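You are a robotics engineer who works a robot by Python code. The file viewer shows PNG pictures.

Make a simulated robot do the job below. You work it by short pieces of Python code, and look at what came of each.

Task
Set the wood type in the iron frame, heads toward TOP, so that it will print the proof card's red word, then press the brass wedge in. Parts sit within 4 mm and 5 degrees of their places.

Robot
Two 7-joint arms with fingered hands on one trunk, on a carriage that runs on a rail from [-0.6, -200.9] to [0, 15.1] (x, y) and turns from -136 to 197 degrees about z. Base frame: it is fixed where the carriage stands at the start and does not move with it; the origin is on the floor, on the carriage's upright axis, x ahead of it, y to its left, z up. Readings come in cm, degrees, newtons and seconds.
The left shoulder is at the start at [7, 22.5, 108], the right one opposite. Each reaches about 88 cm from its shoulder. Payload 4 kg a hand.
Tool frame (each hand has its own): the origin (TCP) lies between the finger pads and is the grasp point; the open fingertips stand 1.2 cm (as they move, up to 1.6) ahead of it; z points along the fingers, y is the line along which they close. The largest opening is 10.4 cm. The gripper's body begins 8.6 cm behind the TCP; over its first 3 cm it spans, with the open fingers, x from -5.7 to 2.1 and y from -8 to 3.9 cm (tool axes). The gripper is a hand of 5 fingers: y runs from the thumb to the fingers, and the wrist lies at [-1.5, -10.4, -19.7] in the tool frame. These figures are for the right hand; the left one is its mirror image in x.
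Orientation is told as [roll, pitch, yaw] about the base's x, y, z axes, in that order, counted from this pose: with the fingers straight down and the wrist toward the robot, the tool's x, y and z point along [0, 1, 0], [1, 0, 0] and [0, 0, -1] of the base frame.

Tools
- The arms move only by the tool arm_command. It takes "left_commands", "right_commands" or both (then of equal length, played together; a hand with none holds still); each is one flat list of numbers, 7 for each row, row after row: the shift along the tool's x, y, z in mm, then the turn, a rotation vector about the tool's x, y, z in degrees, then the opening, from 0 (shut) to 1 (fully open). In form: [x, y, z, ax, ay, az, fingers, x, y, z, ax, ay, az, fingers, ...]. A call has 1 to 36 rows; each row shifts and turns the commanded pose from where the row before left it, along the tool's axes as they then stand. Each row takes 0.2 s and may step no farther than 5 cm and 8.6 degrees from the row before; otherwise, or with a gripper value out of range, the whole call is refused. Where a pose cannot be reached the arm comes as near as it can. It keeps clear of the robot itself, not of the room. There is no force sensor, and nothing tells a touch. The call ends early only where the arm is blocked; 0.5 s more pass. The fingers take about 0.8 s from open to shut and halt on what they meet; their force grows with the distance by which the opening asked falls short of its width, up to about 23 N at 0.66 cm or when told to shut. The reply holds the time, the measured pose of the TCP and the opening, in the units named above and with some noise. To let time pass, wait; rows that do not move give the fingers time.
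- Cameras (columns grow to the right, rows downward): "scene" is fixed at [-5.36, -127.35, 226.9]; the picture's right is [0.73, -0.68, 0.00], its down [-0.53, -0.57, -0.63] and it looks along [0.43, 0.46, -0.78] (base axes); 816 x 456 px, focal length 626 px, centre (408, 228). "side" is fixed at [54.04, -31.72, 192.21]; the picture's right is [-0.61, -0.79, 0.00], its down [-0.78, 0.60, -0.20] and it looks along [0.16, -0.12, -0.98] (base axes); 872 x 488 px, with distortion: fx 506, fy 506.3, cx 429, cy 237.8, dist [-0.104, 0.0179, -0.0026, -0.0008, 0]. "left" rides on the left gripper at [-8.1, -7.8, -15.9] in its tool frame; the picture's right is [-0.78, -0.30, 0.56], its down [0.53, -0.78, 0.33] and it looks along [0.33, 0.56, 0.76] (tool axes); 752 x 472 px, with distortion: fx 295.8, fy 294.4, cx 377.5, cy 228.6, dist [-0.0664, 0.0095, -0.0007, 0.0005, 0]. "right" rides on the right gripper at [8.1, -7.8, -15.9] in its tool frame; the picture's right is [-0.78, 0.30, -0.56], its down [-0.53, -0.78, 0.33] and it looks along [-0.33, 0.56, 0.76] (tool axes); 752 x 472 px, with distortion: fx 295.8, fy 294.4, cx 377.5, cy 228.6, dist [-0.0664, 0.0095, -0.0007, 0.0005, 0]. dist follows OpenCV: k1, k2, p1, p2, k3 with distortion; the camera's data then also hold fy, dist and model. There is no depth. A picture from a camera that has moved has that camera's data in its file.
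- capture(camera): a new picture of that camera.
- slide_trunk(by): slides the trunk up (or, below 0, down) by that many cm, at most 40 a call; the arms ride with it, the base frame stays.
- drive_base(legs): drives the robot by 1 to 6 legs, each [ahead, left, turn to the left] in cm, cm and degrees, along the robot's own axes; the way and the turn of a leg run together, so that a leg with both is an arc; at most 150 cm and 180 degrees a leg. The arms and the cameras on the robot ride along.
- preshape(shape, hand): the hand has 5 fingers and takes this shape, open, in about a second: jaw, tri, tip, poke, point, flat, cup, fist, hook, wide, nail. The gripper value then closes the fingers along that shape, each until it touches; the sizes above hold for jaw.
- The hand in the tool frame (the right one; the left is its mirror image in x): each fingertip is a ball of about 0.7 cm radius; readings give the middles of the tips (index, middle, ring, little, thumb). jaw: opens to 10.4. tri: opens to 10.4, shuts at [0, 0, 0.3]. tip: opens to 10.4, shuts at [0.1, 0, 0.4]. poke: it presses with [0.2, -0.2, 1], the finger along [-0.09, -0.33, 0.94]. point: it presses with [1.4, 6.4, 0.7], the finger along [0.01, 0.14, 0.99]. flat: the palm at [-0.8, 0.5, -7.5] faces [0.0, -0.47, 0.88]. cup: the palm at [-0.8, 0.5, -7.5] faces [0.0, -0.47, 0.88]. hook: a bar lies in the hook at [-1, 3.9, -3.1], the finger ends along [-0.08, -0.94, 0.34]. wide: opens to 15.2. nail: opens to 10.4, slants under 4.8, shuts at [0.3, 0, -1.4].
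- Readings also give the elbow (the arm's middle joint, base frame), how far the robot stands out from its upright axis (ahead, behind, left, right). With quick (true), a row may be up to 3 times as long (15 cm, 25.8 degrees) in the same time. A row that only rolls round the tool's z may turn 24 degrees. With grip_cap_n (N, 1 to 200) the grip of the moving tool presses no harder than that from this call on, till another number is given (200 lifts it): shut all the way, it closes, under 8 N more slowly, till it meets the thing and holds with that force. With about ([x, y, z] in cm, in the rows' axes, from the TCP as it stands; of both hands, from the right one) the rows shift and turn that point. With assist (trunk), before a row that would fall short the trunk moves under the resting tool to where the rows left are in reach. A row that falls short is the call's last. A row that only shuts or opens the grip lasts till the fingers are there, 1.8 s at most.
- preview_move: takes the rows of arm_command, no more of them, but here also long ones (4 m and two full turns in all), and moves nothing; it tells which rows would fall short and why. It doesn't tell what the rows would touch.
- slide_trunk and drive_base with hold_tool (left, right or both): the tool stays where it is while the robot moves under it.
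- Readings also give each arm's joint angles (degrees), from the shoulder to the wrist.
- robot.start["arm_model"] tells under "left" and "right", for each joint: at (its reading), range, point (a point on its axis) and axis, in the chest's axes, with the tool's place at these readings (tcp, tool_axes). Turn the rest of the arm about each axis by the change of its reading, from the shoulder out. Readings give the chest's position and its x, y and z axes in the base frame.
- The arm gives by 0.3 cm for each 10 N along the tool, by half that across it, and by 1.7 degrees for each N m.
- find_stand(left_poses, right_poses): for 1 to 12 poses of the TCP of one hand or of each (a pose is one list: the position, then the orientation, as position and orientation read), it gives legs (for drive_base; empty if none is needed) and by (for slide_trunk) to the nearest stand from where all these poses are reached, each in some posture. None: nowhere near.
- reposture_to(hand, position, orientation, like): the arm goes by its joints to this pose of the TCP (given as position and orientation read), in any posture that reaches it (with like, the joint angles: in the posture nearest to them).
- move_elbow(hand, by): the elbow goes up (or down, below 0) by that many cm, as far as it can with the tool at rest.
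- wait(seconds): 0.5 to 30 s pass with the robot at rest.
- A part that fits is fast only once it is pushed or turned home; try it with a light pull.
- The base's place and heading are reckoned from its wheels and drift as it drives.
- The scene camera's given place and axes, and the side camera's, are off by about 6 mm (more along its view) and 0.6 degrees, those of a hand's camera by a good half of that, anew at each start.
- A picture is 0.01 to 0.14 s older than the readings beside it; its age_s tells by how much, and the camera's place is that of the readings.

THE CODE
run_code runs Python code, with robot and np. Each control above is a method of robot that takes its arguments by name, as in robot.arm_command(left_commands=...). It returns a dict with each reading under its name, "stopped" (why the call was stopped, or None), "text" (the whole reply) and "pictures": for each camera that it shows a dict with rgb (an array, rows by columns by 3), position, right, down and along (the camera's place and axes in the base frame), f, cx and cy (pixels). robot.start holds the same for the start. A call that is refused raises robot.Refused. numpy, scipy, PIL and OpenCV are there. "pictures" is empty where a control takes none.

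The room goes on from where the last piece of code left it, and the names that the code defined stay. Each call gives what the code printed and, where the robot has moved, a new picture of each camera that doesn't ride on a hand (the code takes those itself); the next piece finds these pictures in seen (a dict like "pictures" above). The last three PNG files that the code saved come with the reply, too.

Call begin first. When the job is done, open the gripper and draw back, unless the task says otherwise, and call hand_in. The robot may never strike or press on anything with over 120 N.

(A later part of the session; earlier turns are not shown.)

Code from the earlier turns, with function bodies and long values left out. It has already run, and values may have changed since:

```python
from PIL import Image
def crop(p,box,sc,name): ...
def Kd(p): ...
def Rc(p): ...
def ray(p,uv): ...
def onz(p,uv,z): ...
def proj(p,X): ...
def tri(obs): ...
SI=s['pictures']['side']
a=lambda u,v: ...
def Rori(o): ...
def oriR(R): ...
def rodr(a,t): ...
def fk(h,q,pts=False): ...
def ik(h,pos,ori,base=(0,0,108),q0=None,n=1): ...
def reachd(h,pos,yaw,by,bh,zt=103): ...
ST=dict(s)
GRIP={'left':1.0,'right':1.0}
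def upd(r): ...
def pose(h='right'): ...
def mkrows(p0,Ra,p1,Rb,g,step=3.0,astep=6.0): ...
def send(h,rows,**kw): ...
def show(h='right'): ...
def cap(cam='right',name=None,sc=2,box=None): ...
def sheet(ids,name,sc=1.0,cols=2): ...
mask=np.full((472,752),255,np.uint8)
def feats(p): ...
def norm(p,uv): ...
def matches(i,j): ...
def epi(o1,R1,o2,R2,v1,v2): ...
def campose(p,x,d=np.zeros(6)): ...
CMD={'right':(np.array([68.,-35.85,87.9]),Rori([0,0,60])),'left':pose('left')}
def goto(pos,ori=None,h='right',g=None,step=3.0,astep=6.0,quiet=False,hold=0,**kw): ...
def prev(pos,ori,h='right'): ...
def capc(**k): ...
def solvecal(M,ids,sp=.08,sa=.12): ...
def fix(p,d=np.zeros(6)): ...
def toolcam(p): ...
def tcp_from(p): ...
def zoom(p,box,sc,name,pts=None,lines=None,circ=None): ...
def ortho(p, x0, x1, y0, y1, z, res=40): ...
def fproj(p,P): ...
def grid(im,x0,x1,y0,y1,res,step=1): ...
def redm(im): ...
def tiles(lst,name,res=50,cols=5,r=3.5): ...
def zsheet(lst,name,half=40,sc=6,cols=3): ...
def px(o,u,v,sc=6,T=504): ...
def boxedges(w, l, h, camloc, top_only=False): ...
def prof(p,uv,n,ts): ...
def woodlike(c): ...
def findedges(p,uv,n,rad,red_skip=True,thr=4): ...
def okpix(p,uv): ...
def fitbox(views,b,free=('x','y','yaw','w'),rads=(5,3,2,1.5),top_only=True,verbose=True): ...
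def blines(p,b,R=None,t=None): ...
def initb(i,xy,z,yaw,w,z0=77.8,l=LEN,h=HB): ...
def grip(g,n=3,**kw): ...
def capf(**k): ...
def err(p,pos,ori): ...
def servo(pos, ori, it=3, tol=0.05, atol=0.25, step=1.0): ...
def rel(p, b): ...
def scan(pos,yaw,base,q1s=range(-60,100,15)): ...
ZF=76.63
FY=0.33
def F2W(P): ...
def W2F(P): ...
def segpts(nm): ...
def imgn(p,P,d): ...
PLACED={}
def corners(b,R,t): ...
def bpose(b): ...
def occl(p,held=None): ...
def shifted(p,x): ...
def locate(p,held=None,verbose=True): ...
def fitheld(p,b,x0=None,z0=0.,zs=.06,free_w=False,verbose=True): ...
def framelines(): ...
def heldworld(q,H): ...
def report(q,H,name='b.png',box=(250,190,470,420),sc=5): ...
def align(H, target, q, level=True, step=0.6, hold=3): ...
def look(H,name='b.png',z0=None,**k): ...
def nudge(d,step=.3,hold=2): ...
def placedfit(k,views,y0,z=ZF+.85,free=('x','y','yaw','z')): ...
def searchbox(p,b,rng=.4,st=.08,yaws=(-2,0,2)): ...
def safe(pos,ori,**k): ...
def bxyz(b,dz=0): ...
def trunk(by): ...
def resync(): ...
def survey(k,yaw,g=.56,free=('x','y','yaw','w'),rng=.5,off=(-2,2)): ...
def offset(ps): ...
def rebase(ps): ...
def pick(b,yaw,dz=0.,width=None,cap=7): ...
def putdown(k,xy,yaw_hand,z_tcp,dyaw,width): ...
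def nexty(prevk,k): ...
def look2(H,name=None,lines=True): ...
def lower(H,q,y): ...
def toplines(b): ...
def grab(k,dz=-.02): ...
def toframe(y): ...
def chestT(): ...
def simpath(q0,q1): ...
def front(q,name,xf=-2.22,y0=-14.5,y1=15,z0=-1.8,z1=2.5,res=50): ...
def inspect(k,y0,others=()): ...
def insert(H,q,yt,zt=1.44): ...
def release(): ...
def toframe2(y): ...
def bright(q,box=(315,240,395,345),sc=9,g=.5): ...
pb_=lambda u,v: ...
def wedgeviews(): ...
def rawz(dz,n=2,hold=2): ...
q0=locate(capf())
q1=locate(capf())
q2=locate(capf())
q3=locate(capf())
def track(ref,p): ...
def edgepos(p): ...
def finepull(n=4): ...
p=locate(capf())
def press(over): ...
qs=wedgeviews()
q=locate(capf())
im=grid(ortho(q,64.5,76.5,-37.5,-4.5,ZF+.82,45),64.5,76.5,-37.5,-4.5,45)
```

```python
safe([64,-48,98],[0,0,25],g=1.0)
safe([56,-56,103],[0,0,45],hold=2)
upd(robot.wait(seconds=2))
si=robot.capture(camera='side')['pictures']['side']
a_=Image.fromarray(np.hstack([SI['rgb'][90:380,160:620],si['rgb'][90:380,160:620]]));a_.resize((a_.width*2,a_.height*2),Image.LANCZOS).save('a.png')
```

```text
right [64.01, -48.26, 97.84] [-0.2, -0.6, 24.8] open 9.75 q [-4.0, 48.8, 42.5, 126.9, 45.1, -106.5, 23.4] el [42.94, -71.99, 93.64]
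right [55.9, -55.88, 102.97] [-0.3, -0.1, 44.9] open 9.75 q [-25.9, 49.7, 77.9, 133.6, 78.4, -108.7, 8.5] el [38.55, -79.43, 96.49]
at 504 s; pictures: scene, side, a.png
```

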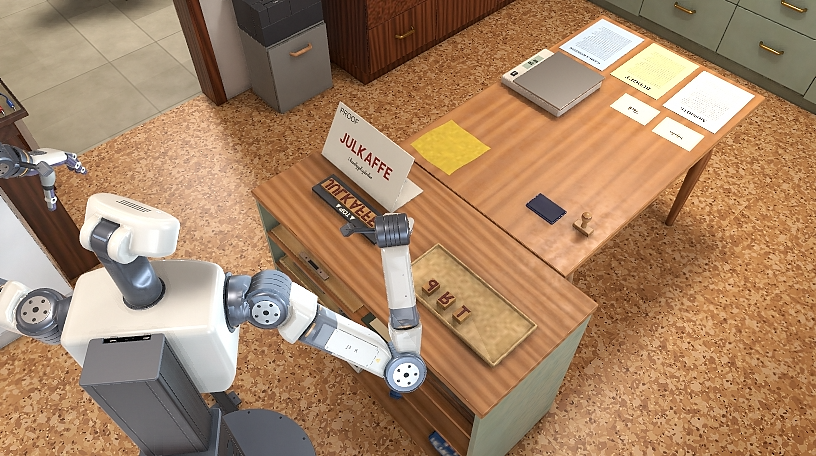

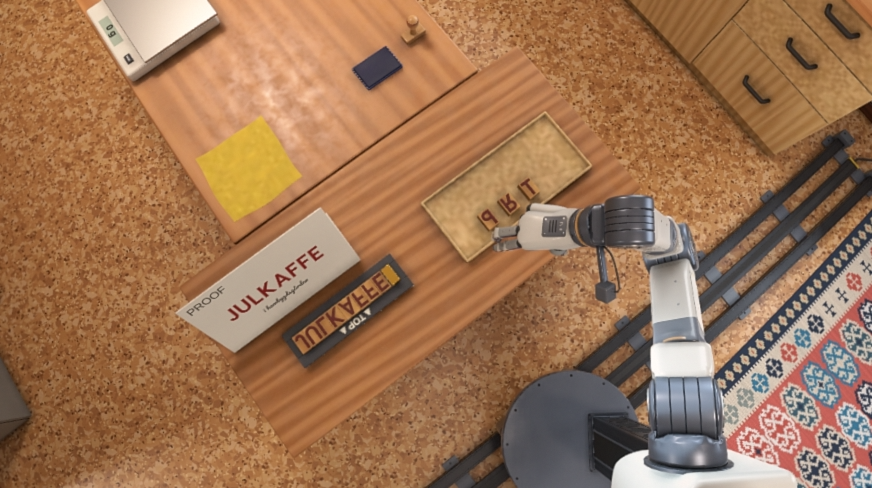

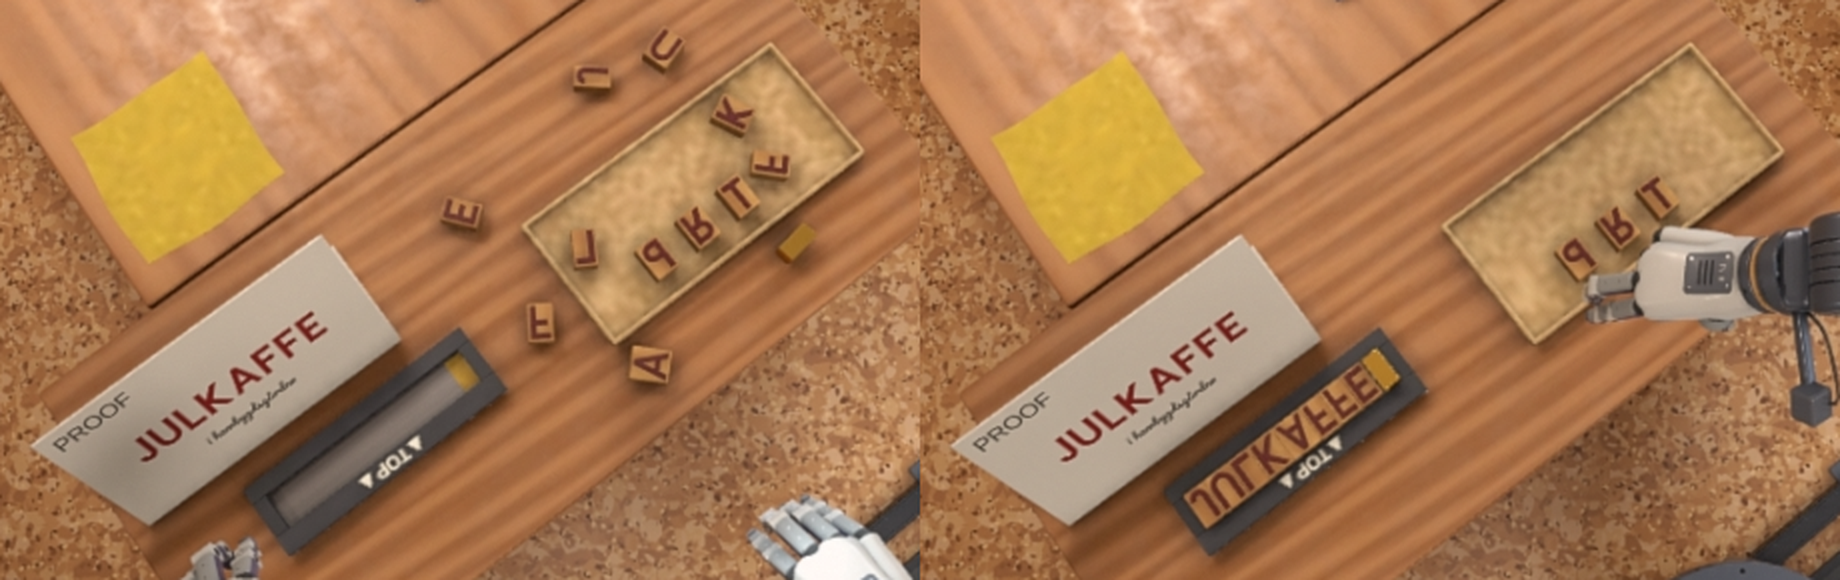

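Request:
hand_in()

```text
Handed in.
```

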